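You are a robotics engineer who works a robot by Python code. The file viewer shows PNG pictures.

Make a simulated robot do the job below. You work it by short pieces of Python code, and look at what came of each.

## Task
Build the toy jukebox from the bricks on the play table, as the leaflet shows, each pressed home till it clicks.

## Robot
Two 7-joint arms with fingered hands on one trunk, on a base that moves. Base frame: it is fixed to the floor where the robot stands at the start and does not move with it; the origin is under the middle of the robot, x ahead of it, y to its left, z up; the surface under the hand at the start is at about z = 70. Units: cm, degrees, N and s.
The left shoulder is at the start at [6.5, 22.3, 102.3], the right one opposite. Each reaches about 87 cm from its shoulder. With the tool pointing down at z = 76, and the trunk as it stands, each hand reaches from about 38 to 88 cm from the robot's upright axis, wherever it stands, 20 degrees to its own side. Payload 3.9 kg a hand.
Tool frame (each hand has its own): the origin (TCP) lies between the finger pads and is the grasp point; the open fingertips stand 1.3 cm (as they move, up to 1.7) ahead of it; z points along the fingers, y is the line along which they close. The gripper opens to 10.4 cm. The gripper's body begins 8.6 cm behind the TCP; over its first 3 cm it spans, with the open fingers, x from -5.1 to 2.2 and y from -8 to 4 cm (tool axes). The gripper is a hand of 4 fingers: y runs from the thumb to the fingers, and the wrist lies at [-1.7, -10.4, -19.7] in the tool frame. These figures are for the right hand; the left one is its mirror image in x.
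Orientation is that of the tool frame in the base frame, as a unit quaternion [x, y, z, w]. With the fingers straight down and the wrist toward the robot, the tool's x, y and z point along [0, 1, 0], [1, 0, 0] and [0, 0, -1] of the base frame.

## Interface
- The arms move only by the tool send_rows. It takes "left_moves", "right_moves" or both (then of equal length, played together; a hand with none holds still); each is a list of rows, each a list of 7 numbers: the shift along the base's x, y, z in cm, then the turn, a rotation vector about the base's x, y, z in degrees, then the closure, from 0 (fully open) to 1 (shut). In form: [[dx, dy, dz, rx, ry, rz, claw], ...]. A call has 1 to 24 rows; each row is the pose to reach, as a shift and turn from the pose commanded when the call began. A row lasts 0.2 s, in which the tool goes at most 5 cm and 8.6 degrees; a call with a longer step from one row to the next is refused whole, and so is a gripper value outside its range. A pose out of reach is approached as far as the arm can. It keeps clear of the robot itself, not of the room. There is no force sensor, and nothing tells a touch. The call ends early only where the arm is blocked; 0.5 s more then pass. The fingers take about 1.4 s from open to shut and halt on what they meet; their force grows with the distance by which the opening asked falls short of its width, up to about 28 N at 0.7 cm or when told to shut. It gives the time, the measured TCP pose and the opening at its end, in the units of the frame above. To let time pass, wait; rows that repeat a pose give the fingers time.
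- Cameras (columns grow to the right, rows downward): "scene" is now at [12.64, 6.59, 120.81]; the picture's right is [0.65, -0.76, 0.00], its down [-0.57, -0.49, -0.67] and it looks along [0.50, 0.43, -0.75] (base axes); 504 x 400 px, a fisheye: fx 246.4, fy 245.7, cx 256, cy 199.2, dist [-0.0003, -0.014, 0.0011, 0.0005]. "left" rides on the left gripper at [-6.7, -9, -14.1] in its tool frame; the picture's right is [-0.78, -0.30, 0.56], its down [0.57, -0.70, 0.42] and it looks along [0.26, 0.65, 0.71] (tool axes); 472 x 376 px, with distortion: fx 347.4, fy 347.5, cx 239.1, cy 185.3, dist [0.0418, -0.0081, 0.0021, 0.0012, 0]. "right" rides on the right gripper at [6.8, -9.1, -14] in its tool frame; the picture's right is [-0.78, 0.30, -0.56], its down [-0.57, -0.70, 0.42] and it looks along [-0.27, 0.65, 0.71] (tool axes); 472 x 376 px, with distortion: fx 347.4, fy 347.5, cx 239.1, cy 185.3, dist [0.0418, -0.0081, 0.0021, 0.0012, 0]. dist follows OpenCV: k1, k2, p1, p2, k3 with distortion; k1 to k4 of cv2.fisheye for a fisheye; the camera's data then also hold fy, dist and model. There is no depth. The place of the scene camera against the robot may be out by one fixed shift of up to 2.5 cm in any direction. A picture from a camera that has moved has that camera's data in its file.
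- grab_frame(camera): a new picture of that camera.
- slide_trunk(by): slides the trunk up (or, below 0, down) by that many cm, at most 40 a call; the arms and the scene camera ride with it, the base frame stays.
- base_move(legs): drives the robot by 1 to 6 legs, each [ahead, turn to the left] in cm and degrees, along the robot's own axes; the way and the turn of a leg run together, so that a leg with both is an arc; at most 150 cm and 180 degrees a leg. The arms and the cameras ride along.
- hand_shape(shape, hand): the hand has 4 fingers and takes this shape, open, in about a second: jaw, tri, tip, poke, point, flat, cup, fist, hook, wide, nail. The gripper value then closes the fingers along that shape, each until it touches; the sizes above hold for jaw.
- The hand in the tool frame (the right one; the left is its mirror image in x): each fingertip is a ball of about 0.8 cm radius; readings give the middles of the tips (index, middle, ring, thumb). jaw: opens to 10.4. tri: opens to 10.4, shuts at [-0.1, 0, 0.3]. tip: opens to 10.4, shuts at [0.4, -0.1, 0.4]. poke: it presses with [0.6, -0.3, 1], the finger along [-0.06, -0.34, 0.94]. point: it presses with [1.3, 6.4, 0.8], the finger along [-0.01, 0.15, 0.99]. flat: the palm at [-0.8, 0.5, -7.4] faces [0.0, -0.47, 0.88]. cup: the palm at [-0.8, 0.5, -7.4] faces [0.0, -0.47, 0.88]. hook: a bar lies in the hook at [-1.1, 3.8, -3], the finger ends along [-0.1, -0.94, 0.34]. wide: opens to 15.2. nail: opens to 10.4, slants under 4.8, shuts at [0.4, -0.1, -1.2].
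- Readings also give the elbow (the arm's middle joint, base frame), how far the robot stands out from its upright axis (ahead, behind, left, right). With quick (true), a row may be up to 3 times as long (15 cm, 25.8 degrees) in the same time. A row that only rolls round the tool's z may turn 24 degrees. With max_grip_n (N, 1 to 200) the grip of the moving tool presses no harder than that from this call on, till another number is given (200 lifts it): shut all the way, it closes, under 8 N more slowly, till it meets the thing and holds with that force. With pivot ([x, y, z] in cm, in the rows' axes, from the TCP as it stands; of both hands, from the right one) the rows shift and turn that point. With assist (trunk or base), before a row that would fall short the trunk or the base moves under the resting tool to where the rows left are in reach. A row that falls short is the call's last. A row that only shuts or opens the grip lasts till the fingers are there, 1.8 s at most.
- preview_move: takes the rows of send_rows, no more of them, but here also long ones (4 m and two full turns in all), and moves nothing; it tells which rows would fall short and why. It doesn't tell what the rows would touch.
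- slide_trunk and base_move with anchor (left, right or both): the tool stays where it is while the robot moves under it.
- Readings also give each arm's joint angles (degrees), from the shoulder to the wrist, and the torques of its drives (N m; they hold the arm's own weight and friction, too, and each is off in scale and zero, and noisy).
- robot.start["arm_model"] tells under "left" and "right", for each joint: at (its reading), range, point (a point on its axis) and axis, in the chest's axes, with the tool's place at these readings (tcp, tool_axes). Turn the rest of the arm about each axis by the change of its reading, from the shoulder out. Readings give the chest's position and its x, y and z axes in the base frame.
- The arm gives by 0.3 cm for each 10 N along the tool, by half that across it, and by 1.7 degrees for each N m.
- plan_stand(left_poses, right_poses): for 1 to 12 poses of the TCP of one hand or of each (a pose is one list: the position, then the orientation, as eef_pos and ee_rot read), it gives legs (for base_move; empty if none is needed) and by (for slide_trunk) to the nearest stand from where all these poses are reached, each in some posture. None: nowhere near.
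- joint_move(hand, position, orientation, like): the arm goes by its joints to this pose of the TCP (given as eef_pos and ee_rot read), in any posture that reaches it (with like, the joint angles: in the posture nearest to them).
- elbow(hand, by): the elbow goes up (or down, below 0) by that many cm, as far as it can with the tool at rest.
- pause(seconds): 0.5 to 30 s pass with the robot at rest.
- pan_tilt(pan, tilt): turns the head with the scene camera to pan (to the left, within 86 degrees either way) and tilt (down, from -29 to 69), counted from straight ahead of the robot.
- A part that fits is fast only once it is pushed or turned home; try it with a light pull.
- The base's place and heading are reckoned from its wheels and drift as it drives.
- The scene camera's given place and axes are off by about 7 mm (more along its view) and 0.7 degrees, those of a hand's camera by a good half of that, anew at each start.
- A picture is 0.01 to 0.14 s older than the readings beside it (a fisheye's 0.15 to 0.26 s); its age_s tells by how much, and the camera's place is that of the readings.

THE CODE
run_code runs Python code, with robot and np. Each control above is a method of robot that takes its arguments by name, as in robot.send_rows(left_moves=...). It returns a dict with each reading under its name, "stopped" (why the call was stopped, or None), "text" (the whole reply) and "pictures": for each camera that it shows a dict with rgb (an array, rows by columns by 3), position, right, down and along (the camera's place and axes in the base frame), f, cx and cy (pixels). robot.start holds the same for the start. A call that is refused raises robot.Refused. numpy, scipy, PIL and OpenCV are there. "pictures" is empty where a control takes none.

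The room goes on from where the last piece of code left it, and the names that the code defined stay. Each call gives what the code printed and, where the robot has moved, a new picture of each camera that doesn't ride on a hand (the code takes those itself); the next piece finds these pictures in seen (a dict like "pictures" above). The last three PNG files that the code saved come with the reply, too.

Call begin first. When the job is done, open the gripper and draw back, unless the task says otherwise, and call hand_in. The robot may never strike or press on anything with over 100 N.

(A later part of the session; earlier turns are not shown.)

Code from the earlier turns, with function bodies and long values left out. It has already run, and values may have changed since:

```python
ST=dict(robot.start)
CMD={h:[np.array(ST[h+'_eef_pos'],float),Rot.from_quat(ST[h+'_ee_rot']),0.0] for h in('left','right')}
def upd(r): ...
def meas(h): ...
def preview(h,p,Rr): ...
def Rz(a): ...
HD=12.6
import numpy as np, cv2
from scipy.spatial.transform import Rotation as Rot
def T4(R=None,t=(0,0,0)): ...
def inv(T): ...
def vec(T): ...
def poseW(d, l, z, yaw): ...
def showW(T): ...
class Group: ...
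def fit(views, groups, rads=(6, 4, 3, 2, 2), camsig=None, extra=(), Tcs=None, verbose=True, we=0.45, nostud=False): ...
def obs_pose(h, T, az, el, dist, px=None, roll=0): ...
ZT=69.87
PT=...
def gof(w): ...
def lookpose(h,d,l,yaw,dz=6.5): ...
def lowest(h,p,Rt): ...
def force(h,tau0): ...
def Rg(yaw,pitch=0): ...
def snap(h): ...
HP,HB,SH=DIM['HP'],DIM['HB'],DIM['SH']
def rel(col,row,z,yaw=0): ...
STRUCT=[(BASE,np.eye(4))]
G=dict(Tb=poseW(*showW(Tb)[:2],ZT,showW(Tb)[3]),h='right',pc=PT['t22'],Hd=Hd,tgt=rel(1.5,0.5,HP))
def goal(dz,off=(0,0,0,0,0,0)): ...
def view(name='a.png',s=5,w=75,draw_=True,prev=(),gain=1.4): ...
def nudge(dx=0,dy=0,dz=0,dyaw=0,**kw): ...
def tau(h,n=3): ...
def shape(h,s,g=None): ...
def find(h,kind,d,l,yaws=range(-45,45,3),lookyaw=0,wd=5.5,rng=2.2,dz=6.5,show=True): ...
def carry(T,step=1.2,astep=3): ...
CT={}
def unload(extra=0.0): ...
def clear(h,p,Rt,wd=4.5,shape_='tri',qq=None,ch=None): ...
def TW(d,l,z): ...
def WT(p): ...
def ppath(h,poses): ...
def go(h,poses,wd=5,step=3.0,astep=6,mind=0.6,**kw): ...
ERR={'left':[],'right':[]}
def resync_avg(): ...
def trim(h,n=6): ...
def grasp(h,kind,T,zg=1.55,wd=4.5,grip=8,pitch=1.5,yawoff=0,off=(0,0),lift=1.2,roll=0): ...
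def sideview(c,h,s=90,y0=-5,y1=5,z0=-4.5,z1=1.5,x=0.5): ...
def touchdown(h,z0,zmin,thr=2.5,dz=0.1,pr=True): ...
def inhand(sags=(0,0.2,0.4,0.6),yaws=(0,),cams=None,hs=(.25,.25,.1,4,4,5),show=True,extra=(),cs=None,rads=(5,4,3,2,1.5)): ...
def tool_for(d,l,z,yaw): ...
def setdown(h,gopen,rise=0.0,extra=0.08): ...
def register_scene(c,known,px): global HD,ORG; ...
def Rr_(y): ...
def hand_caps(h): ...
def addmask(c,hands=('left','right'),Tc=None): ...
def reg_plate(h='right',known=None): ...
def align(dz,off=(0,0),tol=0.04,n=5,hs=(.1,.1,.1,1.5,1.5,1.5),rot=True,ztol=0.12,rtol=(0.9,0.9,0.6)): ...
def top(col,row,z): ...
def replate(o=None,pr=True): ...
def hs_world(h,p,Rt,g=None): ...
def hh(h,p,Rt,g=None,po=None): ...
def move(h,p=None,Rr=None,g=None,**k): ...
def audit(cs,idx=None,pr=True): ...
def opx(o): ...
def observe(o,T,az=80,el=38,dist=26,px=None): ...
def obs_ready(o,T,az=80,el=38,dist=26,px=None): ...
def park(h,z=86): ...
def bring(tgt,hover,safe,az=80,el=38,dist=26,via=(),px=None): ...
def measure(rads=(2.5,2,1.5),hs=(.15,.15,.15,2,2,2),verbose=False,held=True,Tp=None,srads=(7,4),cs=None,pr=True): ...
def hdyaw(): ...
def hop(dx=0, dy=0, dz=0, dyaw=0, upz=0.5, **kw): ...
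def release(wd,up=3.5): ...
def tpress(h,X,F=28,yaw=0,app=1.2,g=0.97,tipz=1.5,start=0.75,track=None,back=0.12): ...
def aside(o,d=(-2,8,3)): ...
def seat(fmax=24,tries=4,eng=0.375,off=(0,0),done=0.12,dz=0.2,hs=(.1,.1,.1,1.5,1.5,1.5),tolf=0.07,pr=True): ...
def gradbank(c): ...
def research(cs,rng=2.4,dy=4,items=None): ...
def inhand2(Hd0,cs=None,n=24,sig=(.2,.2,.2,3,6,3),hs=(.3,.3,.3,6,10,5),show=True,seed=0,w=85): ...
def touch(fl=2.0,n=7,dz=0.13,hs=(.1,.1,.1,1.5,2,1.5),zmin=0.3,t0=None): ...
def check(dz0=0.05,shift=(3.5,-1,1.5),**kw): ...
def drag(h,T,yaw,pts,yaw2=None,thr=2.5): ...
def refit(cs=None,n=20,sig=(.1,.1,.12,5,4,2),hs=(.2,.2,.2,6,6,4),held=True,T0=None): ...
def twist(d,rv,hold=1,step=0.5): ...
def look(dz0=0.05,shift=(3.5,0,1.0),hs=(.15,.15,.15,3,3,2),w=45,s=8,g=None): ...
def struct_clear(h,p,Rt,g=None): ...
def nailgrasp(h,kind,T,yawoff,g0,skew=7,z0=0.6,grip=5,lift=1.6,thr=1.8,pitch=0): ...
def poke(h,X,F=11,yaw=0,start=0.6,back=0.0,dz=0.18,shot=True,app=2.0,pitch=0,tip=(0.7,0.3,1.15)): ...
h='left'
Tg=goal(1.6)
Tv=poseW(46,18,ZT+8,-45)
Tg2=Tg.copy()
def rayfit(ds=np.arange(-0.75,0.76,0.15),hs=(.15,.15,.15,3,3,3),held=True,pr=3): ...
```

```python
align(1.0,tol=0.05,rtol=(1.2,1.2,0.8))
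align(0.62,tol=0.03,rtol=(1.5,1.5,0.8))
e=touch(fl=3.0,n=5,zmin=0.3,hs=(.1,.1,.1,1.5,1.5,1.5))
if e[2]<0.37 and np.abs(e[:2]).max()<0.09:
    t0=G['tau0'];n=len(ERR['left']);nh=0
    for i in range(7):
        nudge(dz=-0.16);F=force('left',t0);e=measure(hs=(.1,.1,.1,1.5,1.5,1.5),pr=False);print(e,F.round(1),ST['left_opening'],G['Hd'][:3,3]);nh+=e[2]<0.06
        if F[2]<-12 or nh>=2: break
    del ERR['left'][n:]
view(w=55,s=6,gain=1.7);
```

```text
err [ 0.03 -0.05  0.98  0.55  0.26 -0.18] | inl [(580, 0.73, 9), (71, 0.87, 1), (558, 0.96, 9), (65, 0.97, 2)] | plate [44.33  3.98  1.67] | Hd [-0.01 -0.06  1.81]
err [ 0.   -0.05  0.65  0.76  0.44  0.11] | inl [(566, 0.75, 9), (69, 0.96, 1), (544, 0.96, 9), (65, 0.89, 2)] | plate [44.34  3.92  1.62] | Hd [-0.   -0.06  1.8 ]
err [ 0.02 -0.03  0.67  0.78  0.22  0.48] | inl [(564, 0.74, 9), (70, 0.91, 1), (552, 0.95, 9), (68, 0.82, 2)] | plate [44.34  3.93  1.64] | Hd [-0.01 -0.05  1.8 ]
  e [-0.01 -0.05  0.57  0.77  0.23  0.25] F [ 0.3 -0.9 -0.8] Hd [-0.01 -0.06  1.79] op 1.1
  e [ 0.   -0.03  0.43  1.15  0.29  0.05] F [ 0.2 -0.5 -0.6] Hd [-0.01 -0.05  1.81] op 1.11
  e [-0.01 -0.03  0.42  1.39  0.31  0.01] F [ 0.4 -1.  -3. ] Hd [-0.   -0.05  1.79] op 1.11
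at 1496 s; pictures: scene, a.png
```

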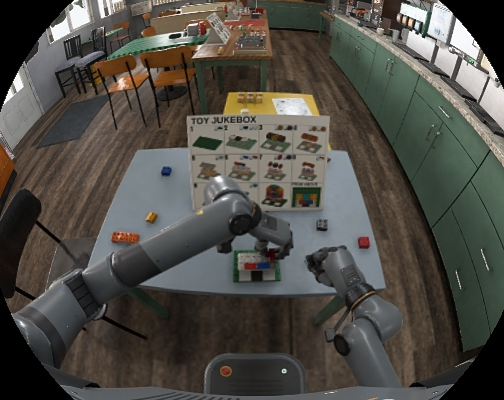

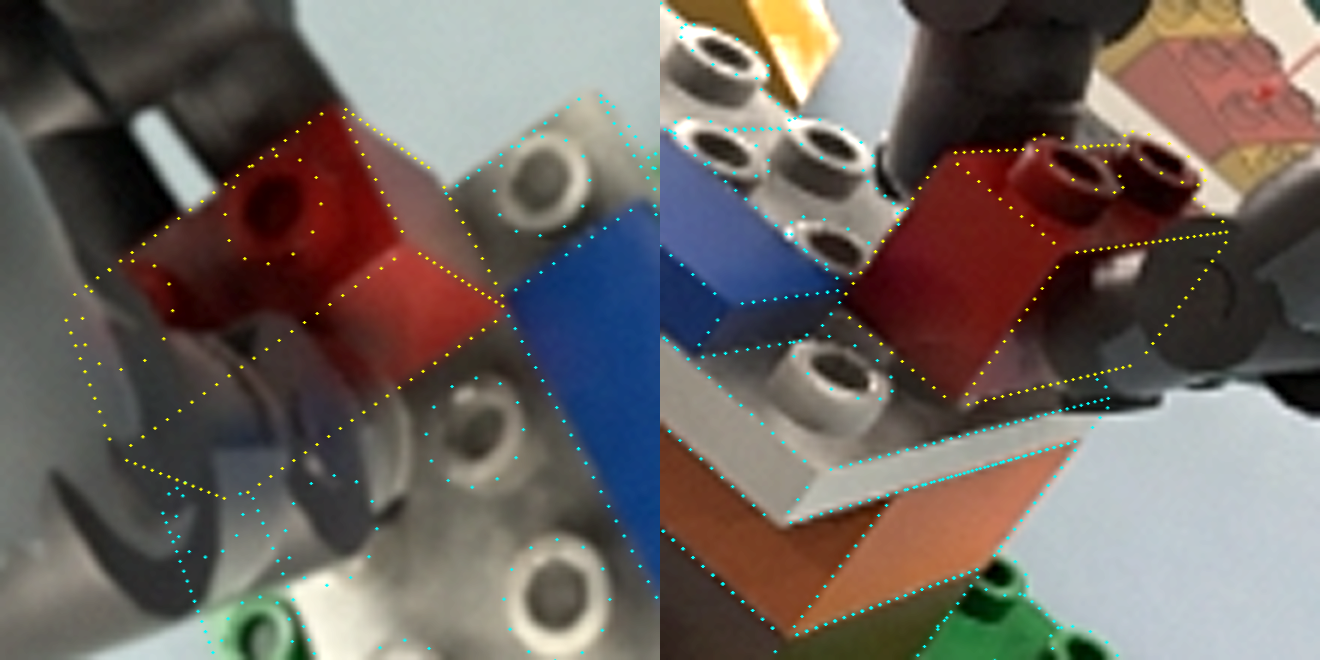

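```python
t0=G['tau0'];n=len(ERR['left']);nh=0
for i in range(6):
    nudge(dz=-0.15);F=force('left',t0);e=measure(hs=(.1,.1,.1,1.5,1.5,1.5),pr=False);print(e,F.round(1),ST['left_opening'],G['Hd'][:3,3]);nh+=e[2]<0.1
    if F[2]<(-7.5 if e[2]>0.37 else -12) or nh>=2: break
del ERR['left'][n:]
view(w=55,s=6,gain=1.7);
```

```text
[-0.01 -0.02  0.42  1.77  0.26  0.04] [ 0.6 -1.5 -6.5] 1.08 [-0.01 -0.05  1.76]
[-0.   -0.02  0.41  2.59  0.27  0.51] [ 0.6 -2.  -8.2] 1.08 [-0.02 -0.05  1.72]
at 1497 s; pictures: scene, a.png
```

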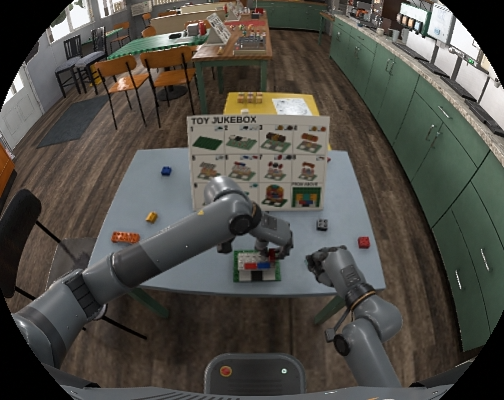

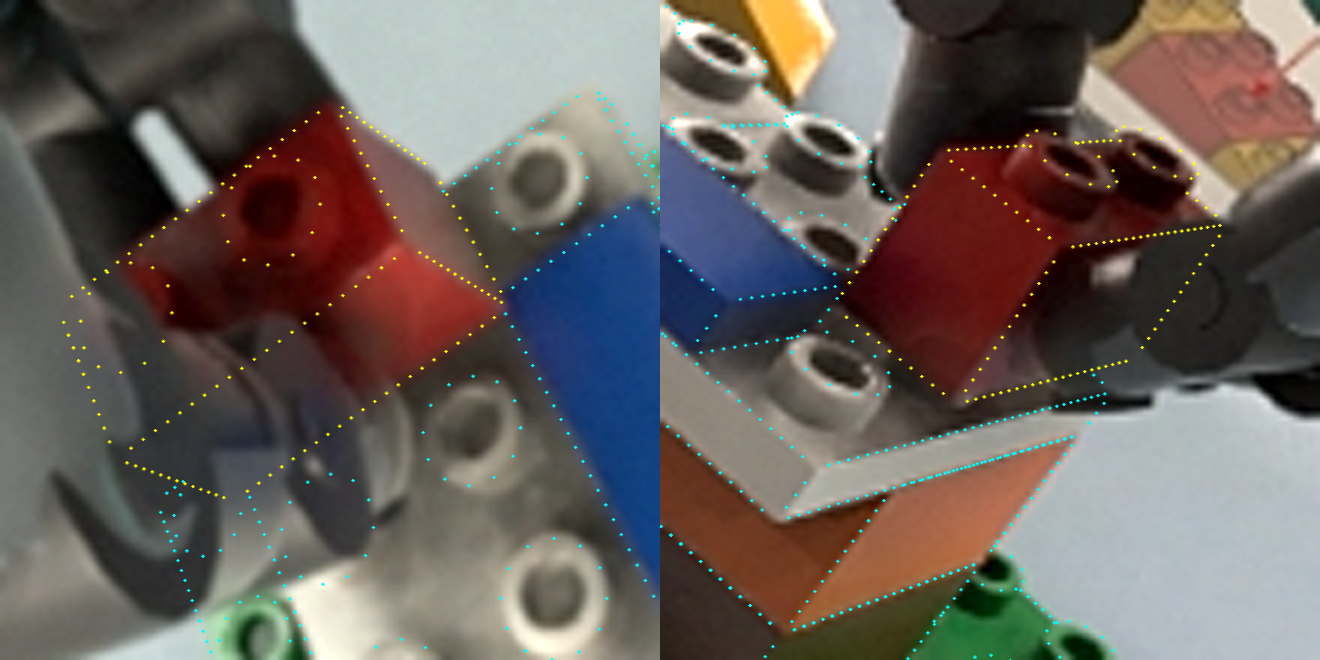

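```python
hs1=(.1,.1,.1,1.5,1.5,1.5)
def pushin(Fm=12,Fs=6.5,n=8,dz=0.16,eng=0.37,hs=hs1,home=0.07):
    h=G['h'];t0=G['tau0'];k=len(ERR[h]);nh=0
    for i in range(n):
        nudge(dz=-dz);F=force(h,t0);e=measure(hs=hs,pr=False);print('  p',e,F.round(1),ST[h+'_opening'],G['Hd'][:3,3]);nh+=e[2]<home
        if F[2]<(-Fs if e[2]>eng else -Fm) or nh>=2: break
    del ERR[h][k:];return e
nudge(dz=0.7);measure(hs=hs1)
align(0.62,off=(0,0.055),tol=0.025,rtol=(1.2,1.5,0.8),n=6)
e=touch(fl=3.0,n=5,zmin=0.3,hs=hs1)
if e[2]<0.39: e=pushin()
view(w=55,s=6,gain=1.7);
```

```text
err [ 0.01 -0.01  0.58  1.08 -0.59 -0.47] | inl [(543, 0.78, 9), (69, 0.99, 1), (549, 0.94, 9), (66, 0.88, 2)] | plate [44.33  3.95  1.64] | Hd [-0.02 -0.05  1.79]
err [ 0.   -0.03  0.63  0.8  -0.74 -0.4 ] | inl [(552, 0.75, 9), (67, 0.96, 1), (550, 0.96, 9), (68, 0.91, 2)] | plate [44.35  3.93  1.64] | Hd [-0.03 -0.06  1.78]
err [ 0.01  0.05  0.72  0.38 -0.94 -0.12] | inl [(544, 0.73, 9), (67, 0.9, 1), (555, 0.96, 9), (65, 0.92, 2)] | plate [44.32  3.92  1.67] | Hd [-0.04 -0.08  1.8 ]
  e [-0.01  0.04  0.46  0.46 -1.05 -0.26] F [ 0.5 -1.  -1.1] Hd [-0.05 -0.09  1.78] op 1.05
  e [-0.01  0.03  0.36  0.13 -0.93 -0.27] F [-0.  -0.1 -0.7] Hd [-0.05 -0.09  1.77] op 1.04
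  e [-0.01  0.03  0.34  0.05 -0.89 -0.29] F [ 0.7 -1.2 -3.5] Hd [-0.04 -0.09  1.77] op 1.05
  p [ 0.01  0.06  0.28  0.21 -1.42  0.01] [-0.  -0.9 -5. ] 1.05 [-0.06 -0.09  1.74]
  p [-0.02  0.07  0.18  0.59 -1.65  0.04] [ 0.3 -1.5 -5.5] 1.05 [-0.05 -0.07  1.73]
  p [-0.01  0.06  0.08  0.95 -0.38 -0.1 ] [ 0.4 -1.7 -7.6] 1.07 [-0.01 -0.06  1.75]
  p [-0.01  0.08  0.08  1.07 -0.2  -0.41] [  0.8  -2.7 -10.3] 1.07 [-0.02 -0.06  1.75]
  p [-0.01  0.08  0.08  0.99 -0.32 -0.05] [  1.3  -3.5 -12.6] 1.07 [-0.03 -0.05  1.74]
at 1505 s; pictures: scene, a.png
```

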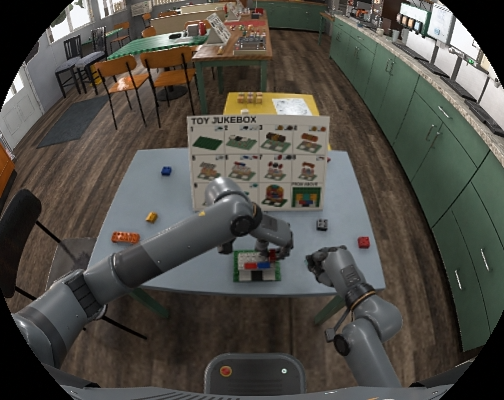

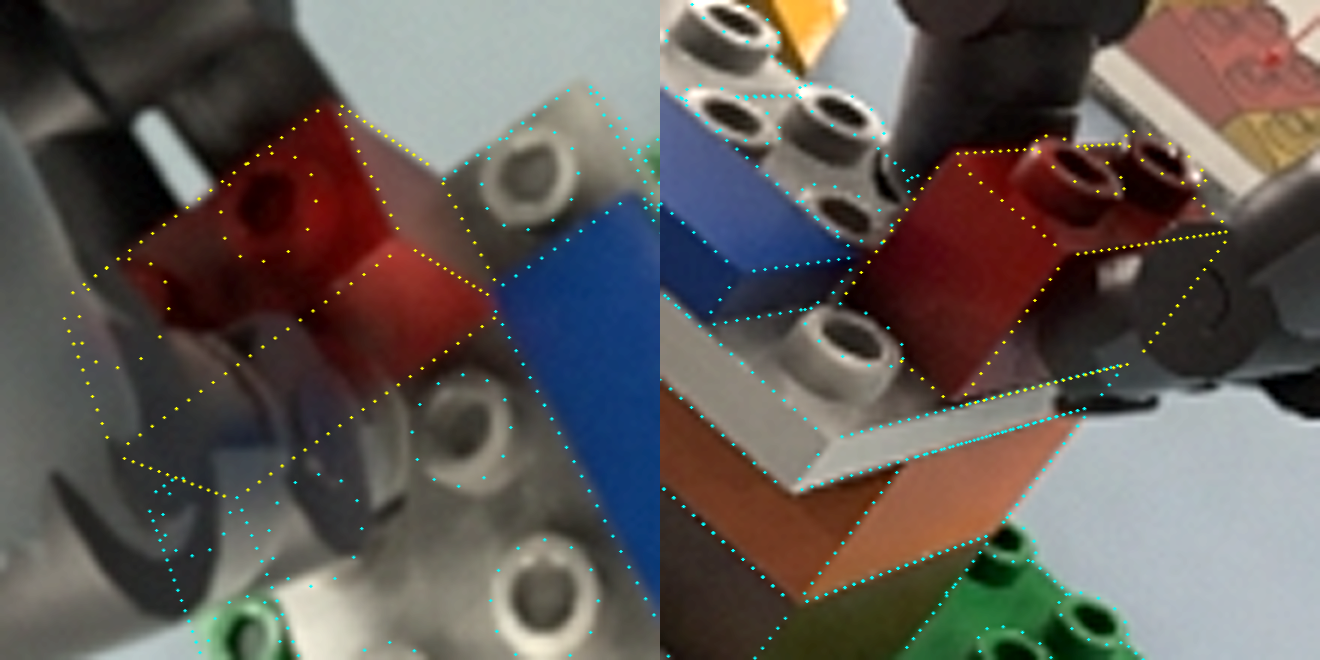

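```python
def regrip_press(wd,rise=0.3,grip=10,Fm=11):
    h=G['h'];n=len(ERR[h]);unload(-0.03);move(h,g=gof(wd),hold=1,quiet=True,max_grip_n=200);move(h,CMD[h][0]+[0,0,rise],quiet=True,step=0.3,hold=1)
    move(h,g=1,hold=2,max_grip_n=grip,quiet=True);t0=tau(h,1);L_=[]
    for i in range(8):
        nudge(dz=-0.16);F=force(h,t0);L_.append('%.2f@%.0f'%(meas(h)[0][2]-ZT,-F[2]))
        if F[2]<-Fm: break
    print('regrip',ST[h+'_opening'],' '.join(L_));del ERR[h][n:]
regrip_press(2.3)
release(2.6,up=3.5)
move('left',CMD['left'][0]+Rz(HD).apply([1.5,3.5,1.0]),quiet=True,hold=1)
cs=[snap('left'),snap('right')];research(cs,rng=1.0,dy=2,items=STRUCT+[(G['pc'],G['tgt'])])
e=measure(Tp=goal(0.03),held=False,cs=cs);view(draw_=False,w=55,s=6,gain=1.7);
```

```text
regrip 1.11 7.09@2 7.03@5 6.98@8 6.99@10 6.95@12
plate [44.4   3.91  1.5 ] was [44.34  3.94  1.72] score 3.87 [(836, 0.73, 19), (674, 0.91, 11)]
err [ 0.    0.01  0.01 -0.68 -0.01  0.34] | inl [(694, 0.76, 18), (106, 0.85, 1), (553, 0.96, 9), (112, 0.95, 2)] | plate [44.41  3.95  1.44] | Hd [-0.03 -0.05  1.74]
at 1516 s; pictures: scene, a.png
```

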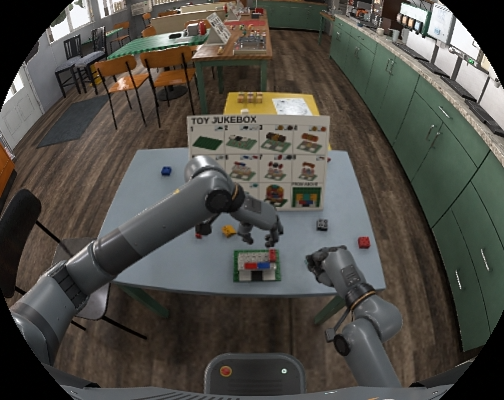

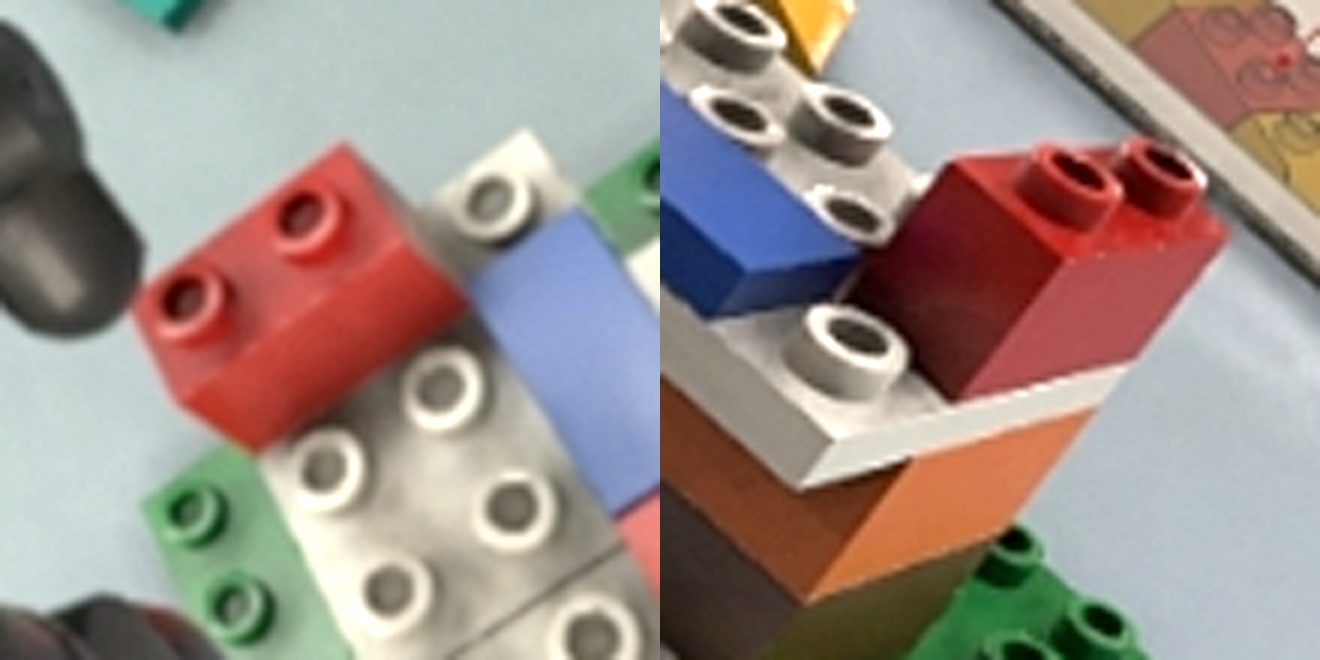

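```python
STRUCT.append((PT['b12'],rel(6,2.5,2*HP+2*HB,-90)))
p_,Rt=lookpose('left',54.6,20.9,-80,6.5);print(WT(p_),clear('left',p_,Rt,3.5),ppath('left',[(p_+[0,0,6],Rt),(p_,Rt)]))
pg=TW(54.6,20.9,ZT+1.95);print(clear('left',pg,Rg(-92),3),ppath('left',[(pg+[0,0,8],Rg(-92)),(pg,Rg(-92))]))
T=find('left','b12',54.6,20.9,yaws=range(-110,-70,3),lookyaw=-80,wd=3.5)
print(ST['left_joint angles'],WT(ST['left_elbow']))
```

```text
preview: every row is in reach
[58.02 24.55 77.37] (np.float64(5.429580058111668), np.int64(29), np.float64(13.200000000000003)) True
preview: every row is in reach
(np.float64(5.957714244993904), np.int64(29), np.float64(7.650000000000006)) True
  view 0 grp 0: 128 edge pts inl 0.75 med 0.34 | 2 studs med 0.10
  located [ 54.66  21.12  69.87 -93.95] score 3.14
[31.3, 43.5, -31.0, 84.9, 83.0, -71.4, -57.2] [ 23.92  44.11 100.36]
at 1519 s; pictures: scene, f.png
```

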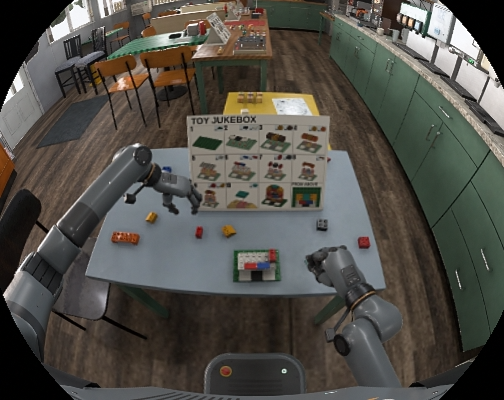

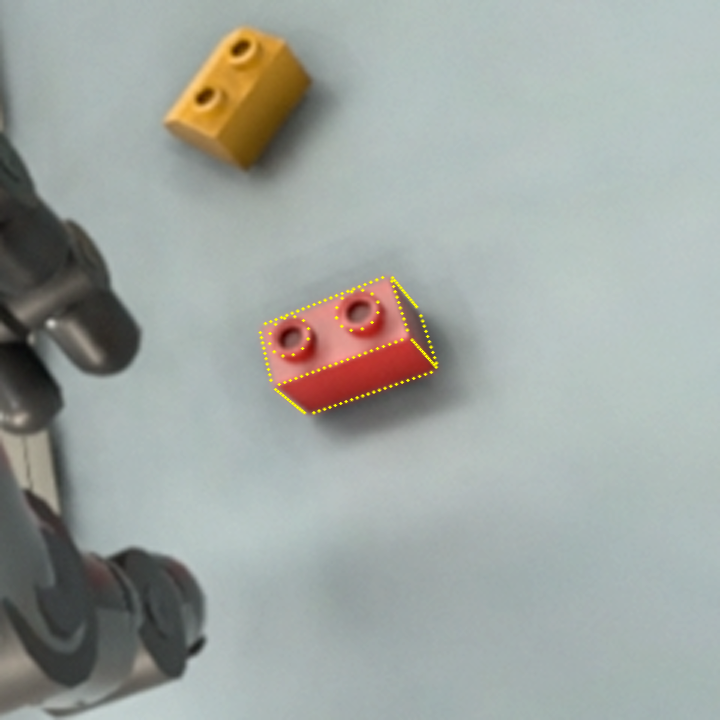

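```python
grasp('left','b12',T,zg=1.92,wd=3.0,grip=8,pitch=0)
Hd0=G['Hd'].copy()
inhand2(Hd0,w=70,sig=(.08,.08,.08,3,3,3),n=8)
assert 0.8<ST['left_opening']<1.3
v=G['Hd'][:3,3]-CT['left'][:3,3];G['Hd'][:3,3]+=v/v[2]*(1.93-G['Hd'][2,3])
h='left';G['tgt']=rel(1,2.5,2*HP+2*HB,-90);Tg=goal(1.6)
move(h,CMD[h][0]+[0,0,6.8],step=1.2,quiet=True)
Tg2=Tg.copy();Tg2[2,3]=ZT+8;M=Tg2@inv(G['Hd'])
go(h,[(M[:3,3],Rot.from_matrix(M[:3,:3]))],wd=3,step=1.5,astep=4)
carry(Tg,step=0.7);print(ST['left_opening'],ST['left_joint angles'],WT(ST['left_elbow']))
for az,el,dist in [(24,22,25),(15,22,25),(5,22,25),(15,26,26)]:
    p,Ro,x=obs_pose('right',goal(1.2)[:3,3],-az,el,dist,px=(90,200));print(az,el,WT(p).round(1),x.round(),'hh %.1f'%hh('right',p,Ro),'struct %.1f'%struct_clear('right',p,Ro),'low %.1f'%(lowest('right',p,Ro)-ZT),preview('right',p,Ro)[:22])
```

```text
trim [-0.05  0.06  0.01] down: z 1.86 F [-0.  -0.  -0.3]
closed 0.85 [[-0.82, 1.25, 0.43], [1.07, 1.19, 0.4], [2.95, -0.69, -6.13], [-0.01, -1.57, 0.27]]
lifted 0.85 [[-0.82, 1.25, 0.43], [1.07, 1.19, 0.4], [2.97, -0.56, -6.35], [-0.01, -1.57, 0.27]]
  score 73 [ 0.08 -0.04  2.08] [ 70.88 -92.38  -2.13   0.58]
  score 73 [ 0.08 -0.03  2.08] [ 70.87 -92.48  -2.08   0.58]
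  score 71 [ 0.08 -0.02  2.1 ] [ 70.85 -92.45  -2.3    0.53]
  score 69 [ 0.09 -0.01  2.13] [ 70.82 -92.46  -2.65   0.48]
preview: every row is in reach
left at [44.31  7.85 79.76] q [ 23.  39. -41. 116.  69. -70. -36.] elbow [20. 43. 97.] min clear 11.1 arm clear 18.8
0.89 [22.2, 38.9, -41.7, 114.4, 68.1, -68.8, -37.3] [20.13 42.65 96.45]
24 22 [40.7 -2.  80.8] [22. 41.] hh 3.2 struct 5.5 low 8.2 every row is in reach

15 22 [39.2 -1.3 80.8] [13. 41.] hh 3.6 struct 6.1 low 8.2 right hand would fall 
5 22 [37.7 -0.3 80.8] [ 3. 41.] hh 4.1 struct 6.9 low 8.2 right hand would fall 
15 26 [38.7 -1.5 81.7] [12. 37.] hh 3.9 struct 7.1 low 9.5 every row is in reach
at 1531 s; pictures: scene, h.png
```

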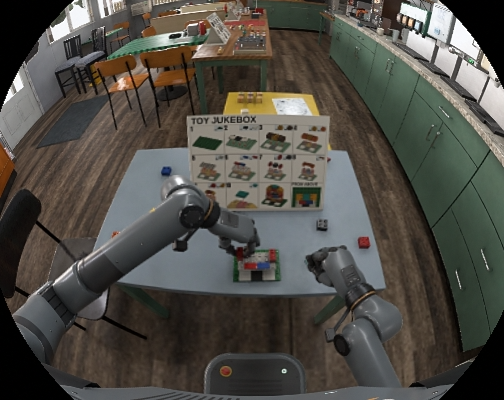

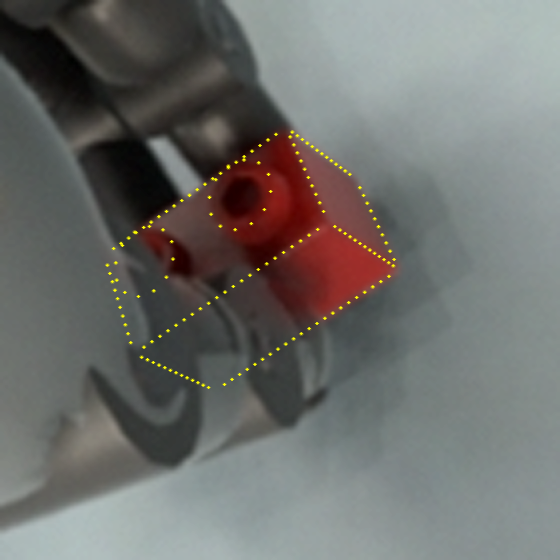

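```python
assert observe('right',goal(1.2)[:3,3],az=24,el=24,dist=25,px=(90,200))
print(ST['right_joint angles'],hh('right',*CMD['right'][:2]))
measure(srads=(7,5,3));rayfit(ds=np.arange(-0.45,0.46,0.15));measure(cs=G['cs']);view(w=70,s=5,gain=1.7);
```

```text
[-43.8, 2.3, -34.9, 129.6, 0.4, -16.1, -18.4] 3.035848531485727
err [ 0.06 -0.17  1.65  1.94 -1.16  0.24] | inl [(1010, 0.8, 6), (76, 0.84, 1), (945, 0.88, 16), (73, 0.77, 2)] | plate [44.41  3.77  1.34] | Hd [-0.02 -0.21  1.87]
  score 153 d -0.30 [ 0.06 -0.17  1.66  2.23 -1.14  0.29]
  score 147 d -0.15 [ 0.06 -0.17  1.66  2.25 -1.15  0.31]
  score 145 d -0.00 [ 0.06 -0.17  1.66  2.29 -1.15  0.3 ]
err [ 0.06 -0.17  1.66  2.28 -1.15  0.3 ] | inl [(1010, 0.8, 6), (78, 0.82, 1), (943, 0.87, 15), (72, 0.79, 2)] | plate [44.41  3.79  1.35] | Hd [-0.02 -0.2   1.86]
at 1532 s; pictures: scene, a.png
```

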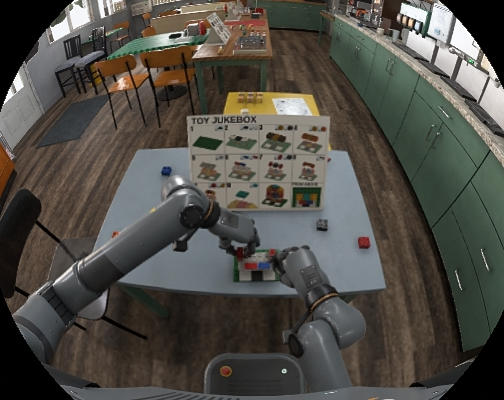

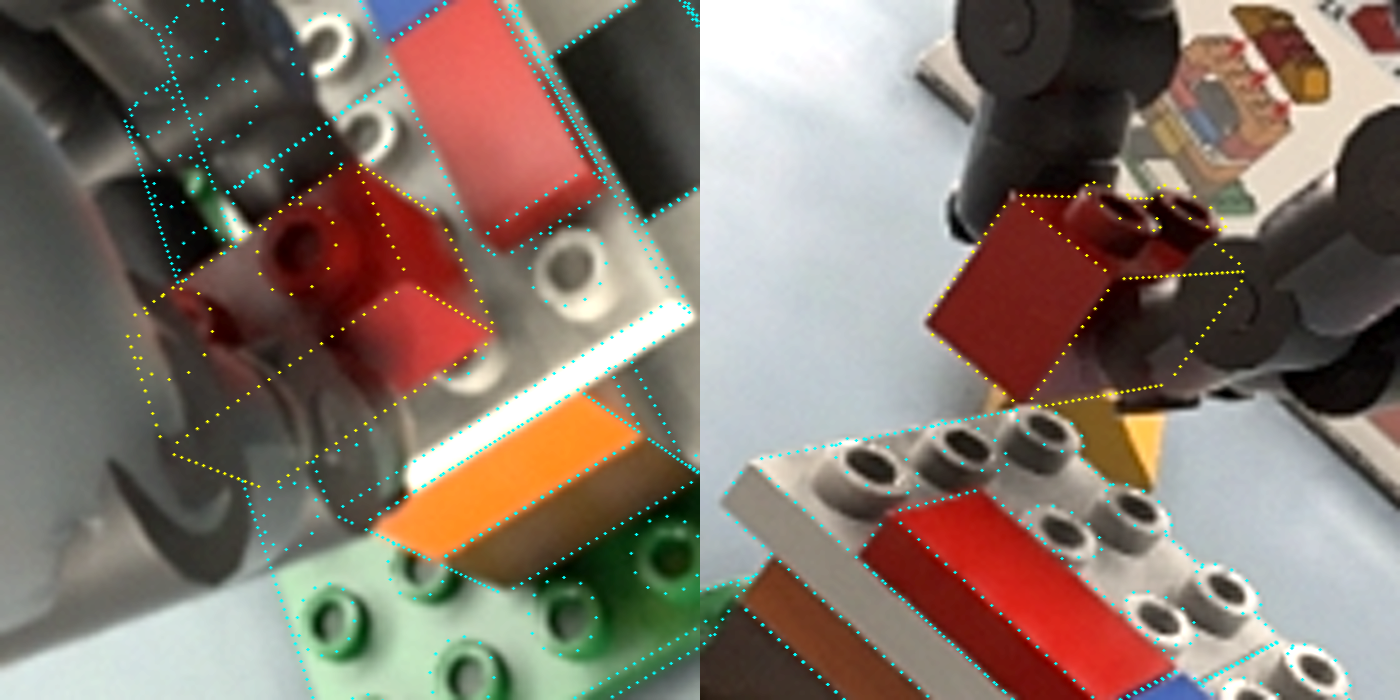

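```python
align(1.0,off=(0,0.04),tol=0.05,rtol=(1.2,1.2,0.8))
align(0.62,off=(0,0.035),tol=0.028,rtol=(1.3,1.5,0.8),n=6)
e=touch(fl=3.0,n=5,zmin=0.3,hs=hs1)
if e[2]<0.39: e=pushin(Fm=11)
view(w=55,s=6,gain=1.7);
```

```text
err [-0.04 -0.02  1.13  0.92 -0.88  0.3 ] | inl [(991, 0.81, 6), (72, 0.89, 1), (927, 0.87, 16), (74, 0.95, 2)] | plate [44.39  3.89  1.31] | Hd [-0.01 -0.21  1.85]
err [ 0.07  0.01  1.03  1.3  -0.89  0.21] | inl [(1003, 0.79, 5), (65, 0.98, 1), (916, 0.88, 15), (75, 0.87, 2)] | plate [44.42  3.86  1.36] | Hd [-0.02 -0.19  1.86]
err [ 0.06  0.03  1.01  0.32 -0.93  0.02] | inl [(981, 0.79, 4), (65, 0.92, 1), (919, 0.88, 15), (72, 0.9, 2)] | plate [44.39  3.85  1.38] | Hd [-0.02 -0.19  1.86]
err [-0.06  0.04  1.01  0.31 -0.75 -0.07] | inl [(974, 0.8, 6), (68, 0.96, 1), (924, 0.88, 15), (70, 0.93, 2)] | plate [44.38  3.84  1.34] | Hd [-0.01 -0.2   1.85]
err [ 0.05  0.04  1.    0.34 -0.93 -0.02] | inl [(976, 0.79, 4), (65, 0.92, 1), (916, 0.88, 15), (68, 0.88, 2)] | plate [44.35  3.83  1.43] | Hd [-0.02 -0.18  1.87]
err [ 0.04  0.05  0.66  0.67 -1.09 -0.27] | inl [(983, 0.81, 6), (68, 0.85, 1), (922, 0.88, 13), (67, 0.82, 2)] | plate [44.42  3.82  1.39] | Hd [-0.02 -0.18  1.87]
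err [ 0.05  0.05  0.67  0.69 -1.1  -0.39] | inl [(981, 0.79, 5), (67, 0.85, 1), (924, 0.87, 14), (71, 0.83, 2)] | plate [44.42  3.81  1.4 ] | Hd [-0.03 -0.17  1.87]
err [-0.07  0.05  0.67  0.84 -0.73 -0.23] | inl [(967, 0.78, 5), (67, 0.93, 1), (919, 0.89, 14), (63, 0.78, 2)] | plate [44.39  3.82  1.37] | Hd [-0.02 -0.18  1.86]
err [-0.06  0.05  0.66  0.81 -0.89 -0.34] | inl [(968, 0.8, 5), (69, 0.94, 1), (922, 0.87, 14), (67, 0.82, 2)] | plate [44.4   3.83  1.38] | Hd [-0.02 -0.18  1.86]
err [-0.06  0.05  0.66  0.71 -0.9  -0.03] | inl [(972, 0.8, 4), (69, 0.93, 1), (925, 0.88, 14), (61, 0.87, 2)] | plate [44.4   3.83  1.38] | Hd [-0.02 -0.18  1.86]
err [-0.01  0.03  0.65  0.24 -1.14 -1.04] | inl [(976, 0.77, 5), (68, 0.85, 1), (908, 0.88, 13), (65, 0.86, 2)] | plate [44.39  3.85  1.41] | Hd [ 0.03 -0.18  1.87]
  e [-0.02  0.05  0.46  1.44 -1.18 -0.1 ] F [ 0.2 -0.5 -1. ] Hd [-0.   -0.16  1.9 ] op 0.78
  e [-0.02  0.07  0.4   1.44 -0.26 -0.  ] F [ 0.3  0.1 -1.8] Hd [ 0.02 -0.15  1.89] op 0.78
  e [-0.03  0.08  0.39  0.96  0.07 -0.01] F [ 0.2 -0.  -3.9] Hd [ 0.02 -0.16  1.86] op 0.79
at 1543 s; pictures: scene, a.png
```

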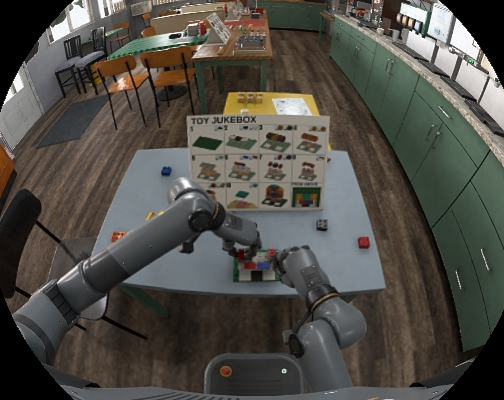

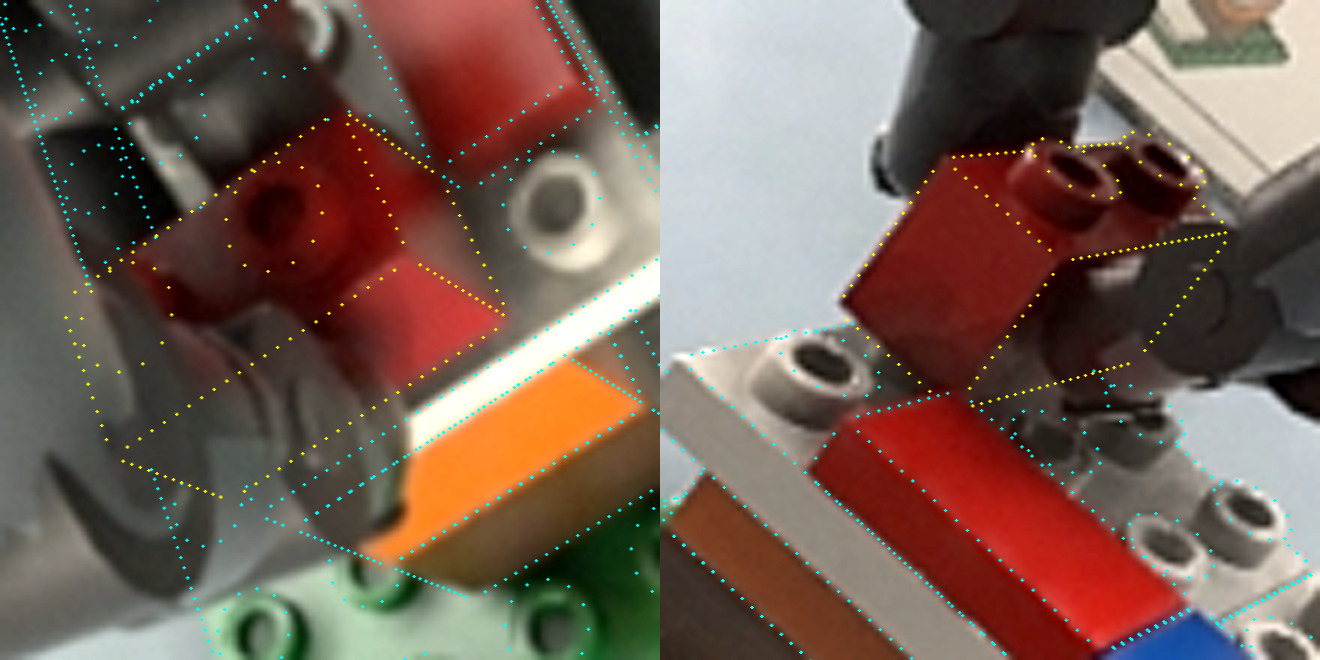

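```python
e=pushin(Fm=11,Fs=6)
if e[2]>0.36:
    nudge(dz=0.6);measure(hs=hs1)
    align(0.6,off=(0,0.0),tol=0.028,rtol=(1.3,1.5,0.8),n=6)
    e=touch(fl=3.0,n=5,zmin=0.3,hs=hs1)
    if e[2]<0.39: e=pushin(Fm=11)
view(w=55,s=6,gain=1.7);
```

```text
p [-0.01 -0.01  0.25  1.12 -0.89  0.28] [-1.  -0.4 -4.8] 0.79 [ 0.01 -0.17  1.86]
  p [-0.01 -0.03  0.17  0.86  0.06  0.29] [-0.9 -0.4 -5.3] 0.79 [ 0.04 -0.19  1.85]
  p [-0.02 -0.02  0.02  1.01 -0.14  0.34] [-0.2 -0.9 -6.8] 0.75 [ 0.03 -0.19  1.84]
  p [-0.02 -0.02  0.02  1.   -0.1   0.55] [-1.1 -1.  -9.3] 0.75 [ 0.03 -0.2   1.83]
at 1545 s; pictures: scene, a.png
```

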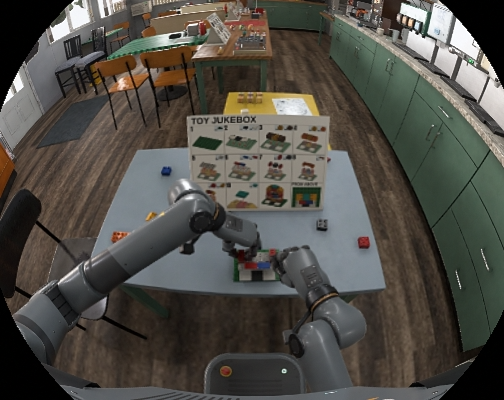

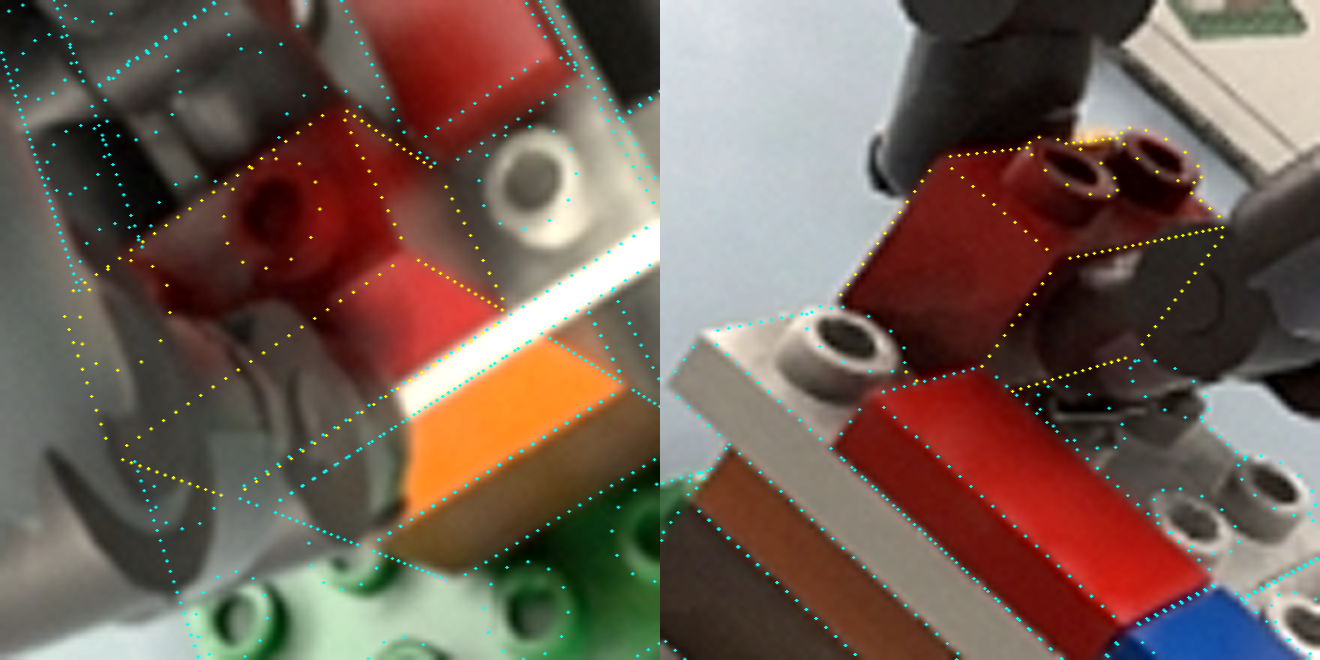

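```python
regrip_press(2.3,rise=0.25,Fm=10)
release(2.6,up=3.5)
move('left',CMD['left'][0]+Rz(HD).apply([1.5,3.5,1.0]),quiet=True,hold=1)
cs=[snap('left'),snap('right')];research(cs,rng=1.0,dy=2,items=STRUCT+[(G['pc'],G['tgt'])])
e=measure(Tp=goal(0.03),held=False,cs=cs);view(draw_=False,w=55,s=6,gain=1.7);
```

```text
regrip 1.05 7.14@2 7.12@6 7.08@8 6.99@9 6.96@11
plate [44.43  3.43  1.12] was [44.37  3.75  1.24] score 4.96 [(995, 0.81, 16), (1039, 0.84, 16)]
err [ 0.01 -0.01  0.01 -0.19  0.04  0.15] | inl [(833, 0.83, 15), (120, 0.91, 1), (920, 0.88, 14), (99, 0.94, 2)] | plate [44.44  3.43  1.08] | Hd [ 0.03 -0.2   1.83]
at 1556 s; pictures: scene, a.png
```

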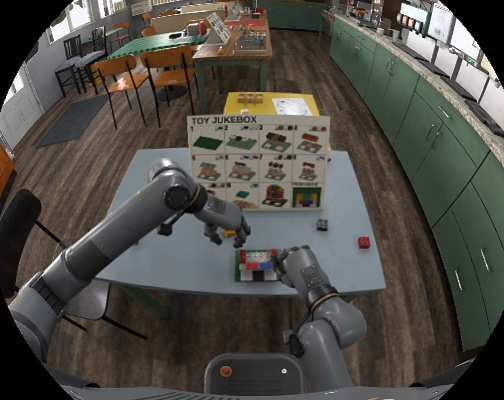

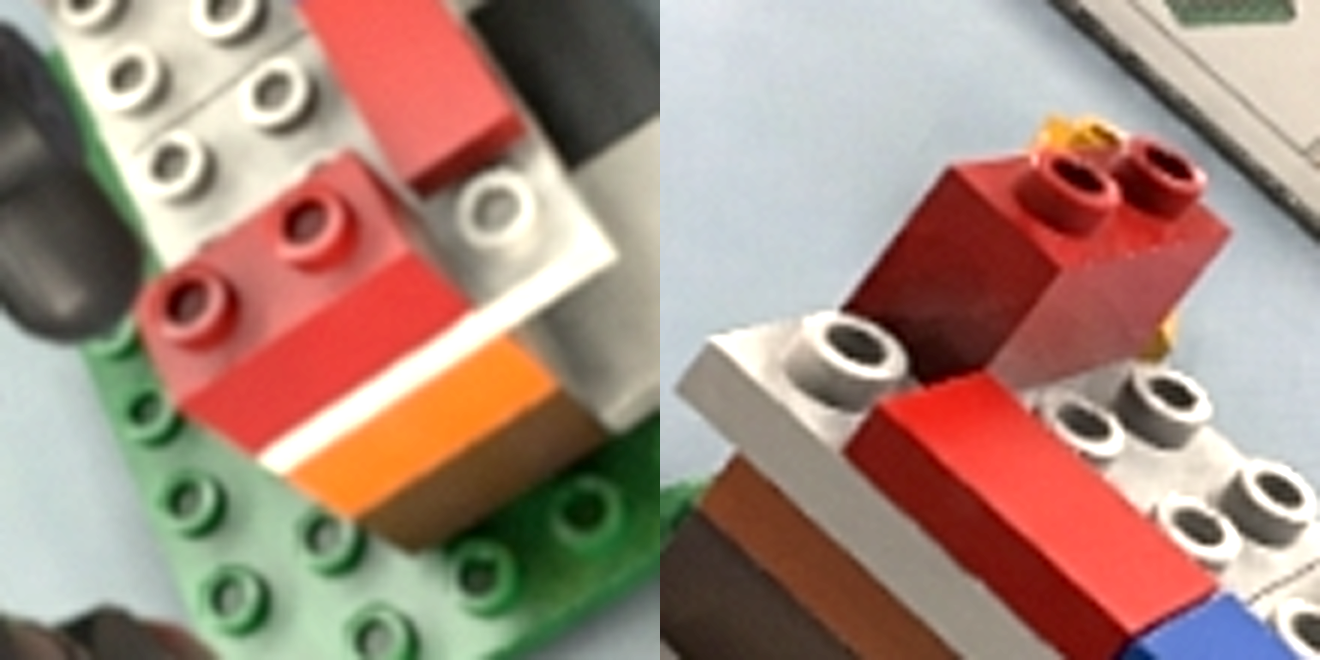

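```python
STRUCT.append((PT['b12'],rel(1,2.5,2*HP+2*HB,-90)))
park('left')
move('right',CMD['right'][0]+Rz(HD).apply([0,-7,4]),quiet=True)
go('right',[(TW(51,-17,ZT+11),Rg(10,5))],wd=3)
if WT(ST['right_elbow'])[2]>99: r_=upd(robot.elbow(hand='right',by=float(95-WT(ST['right_elbow'])[2])));print(r_['stopped'],ST['right_joint angles'])
T=find('right','b22',57,-17,yaws=range(-45,45,3),lookyaw=0)
w=showW(T);print(ST['right_joint angles'],ST['left_joint angles'],clear('right',T[:3,3]+[0,0,1.9],Rg(w[3]),4.5))
```

```text
preview: every row is in reach
right at [ 50.93 -16.89  80.93] q [ -6.  14. -13. 122.   8. -72.   8.] elbow [  7. -24.  89.] min clear 13.7 arm clear 12.1
  view 0 grp 0: 136 edge pts inl 0.99 med 0.20 | 4 studs med 0.27
  located [ 57.06 -16.61  69.87  -8.84] score 3.11
[0.5, 13.4, -9.5, 109.7, 5.1, -72.6, 13.7] [-10.9, 58.1, -4.4, 131.0, 50.7, -62.3, 9.3] (np.float64(1.4459134926605013), np.int64(4), np.float64(7.6000000000000085))
at 1565 s; pictures: scene, f.png
```

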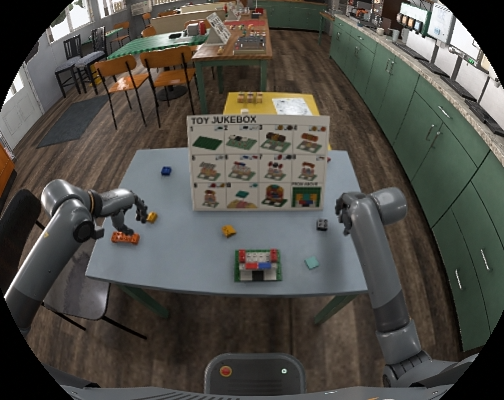

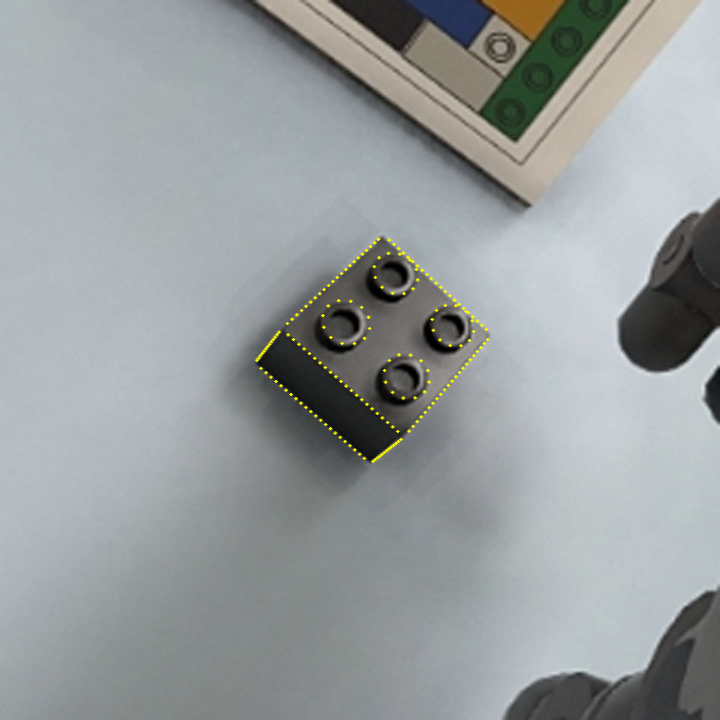

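```python
grasp('right','b22',T,zg=1.92,wd=4.4,grip=10,pitch=0)
inhand(show=False,sags=(0,0.2))
assert 2.2<ST['right_opening']<2.9 and abs(G['Hd'][2,3]-2.0)<0.3
v=G['Hd'][:3,3]-CT['right'][:3,3];G['Hd'][:3,3]+=v/v[2]*(1.95-G['Hd'][2,3])
move('right',CMD['right'][0]+Rz(HD).apply([-2,0,2]),quiet=True,step=1)
bring(rel(3.5,2.5,2*HP+2*HB),hover=2.0,safe=8.8,az=72,el=40)
rayfit(ds=np.arange(-0.3,0.31,0.15));measure(cs=G['cs']);print(hh('left',*CMD['left'][:2]),ST['right_joint angles']);view(w=70,s=5,gain=1.9);
```

```text
trim [-0.04 -0.01 -0.05] down: z 1.89 F [-0.2 -0.   0.4]
closed 2.4 [[0.77, 2.05, 0.54], [-1.14, 2.12, 0.39], [-3.04, -0.72, -5.84], [-0.07, -2.38, 0.3]]
lifted 2.4 [[0.77, 2.05, 0.54], [-1.14, 2.12, 0.39], [-3.02, -0.4, -6.51], [-0.07, -2.38, 0.3]]
  start 0 0 score 118 [-0.09 -0.09  2.03] [-6.43 -0.95 -0.62]
  start 0.2 0 score 118 [-0.12 -0.03  2.11] [-6.21 -0.43 -0.65]
preview: every row is in reach
right at [44.6   3.59 80.74] q [  6.  11. -50. 116. -18. -90.  52.] elbow [ 12. -21.  89.] min clear 9.0 arm clear 17.0
opening 2.51
err [-0.03  0.01  2.11 -0.54  0.06 -0.23] | inl [(752, 0.86, 10), (98, 0.92, 1), (829, 0.83, 10), (89, 0.9, 4)] | plate [44.41  3.41  1.36] | Hd [-0.05 -0.16  1.95]
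err [-0.03  0.01  2.11 -0.45  0.11 -0.21] | inl [(751, 0.86, 10), (98, 0.92, 1), (827, 0.84, 10), (89, 0.9, 4)] | plate [44.4   3.41  1.35] | Hd [-0.05 -0.16  1.95]
  score 211 d -0.15 [-0.03  0.01  2.12 -0.52  0.08 -0.24]
  score 209 d -0.30 [-0.04 -0.    2.13 -0.54  0.04 -0.28]
  score 209 d 0.00 [-0.03  0.01  2.11 -0.4   0.12 -0.2 ]
err [-0.03  0.01  2.11 -0.45  0.1  -0.21] | inl [(751, 0.86, 10), (98, 0.92, 1), (829, 0.83, 10), (89, 0.89, 4)] | plate [44.4   3.41  1.35] | Hd [-0.05 -0.16  1.95]
3.2440068646302 [4.9, 11.8, -50.9, 114.0, -18.0, -86.7, 52.9]
at 1585 s; pictures: scene, a.png
```

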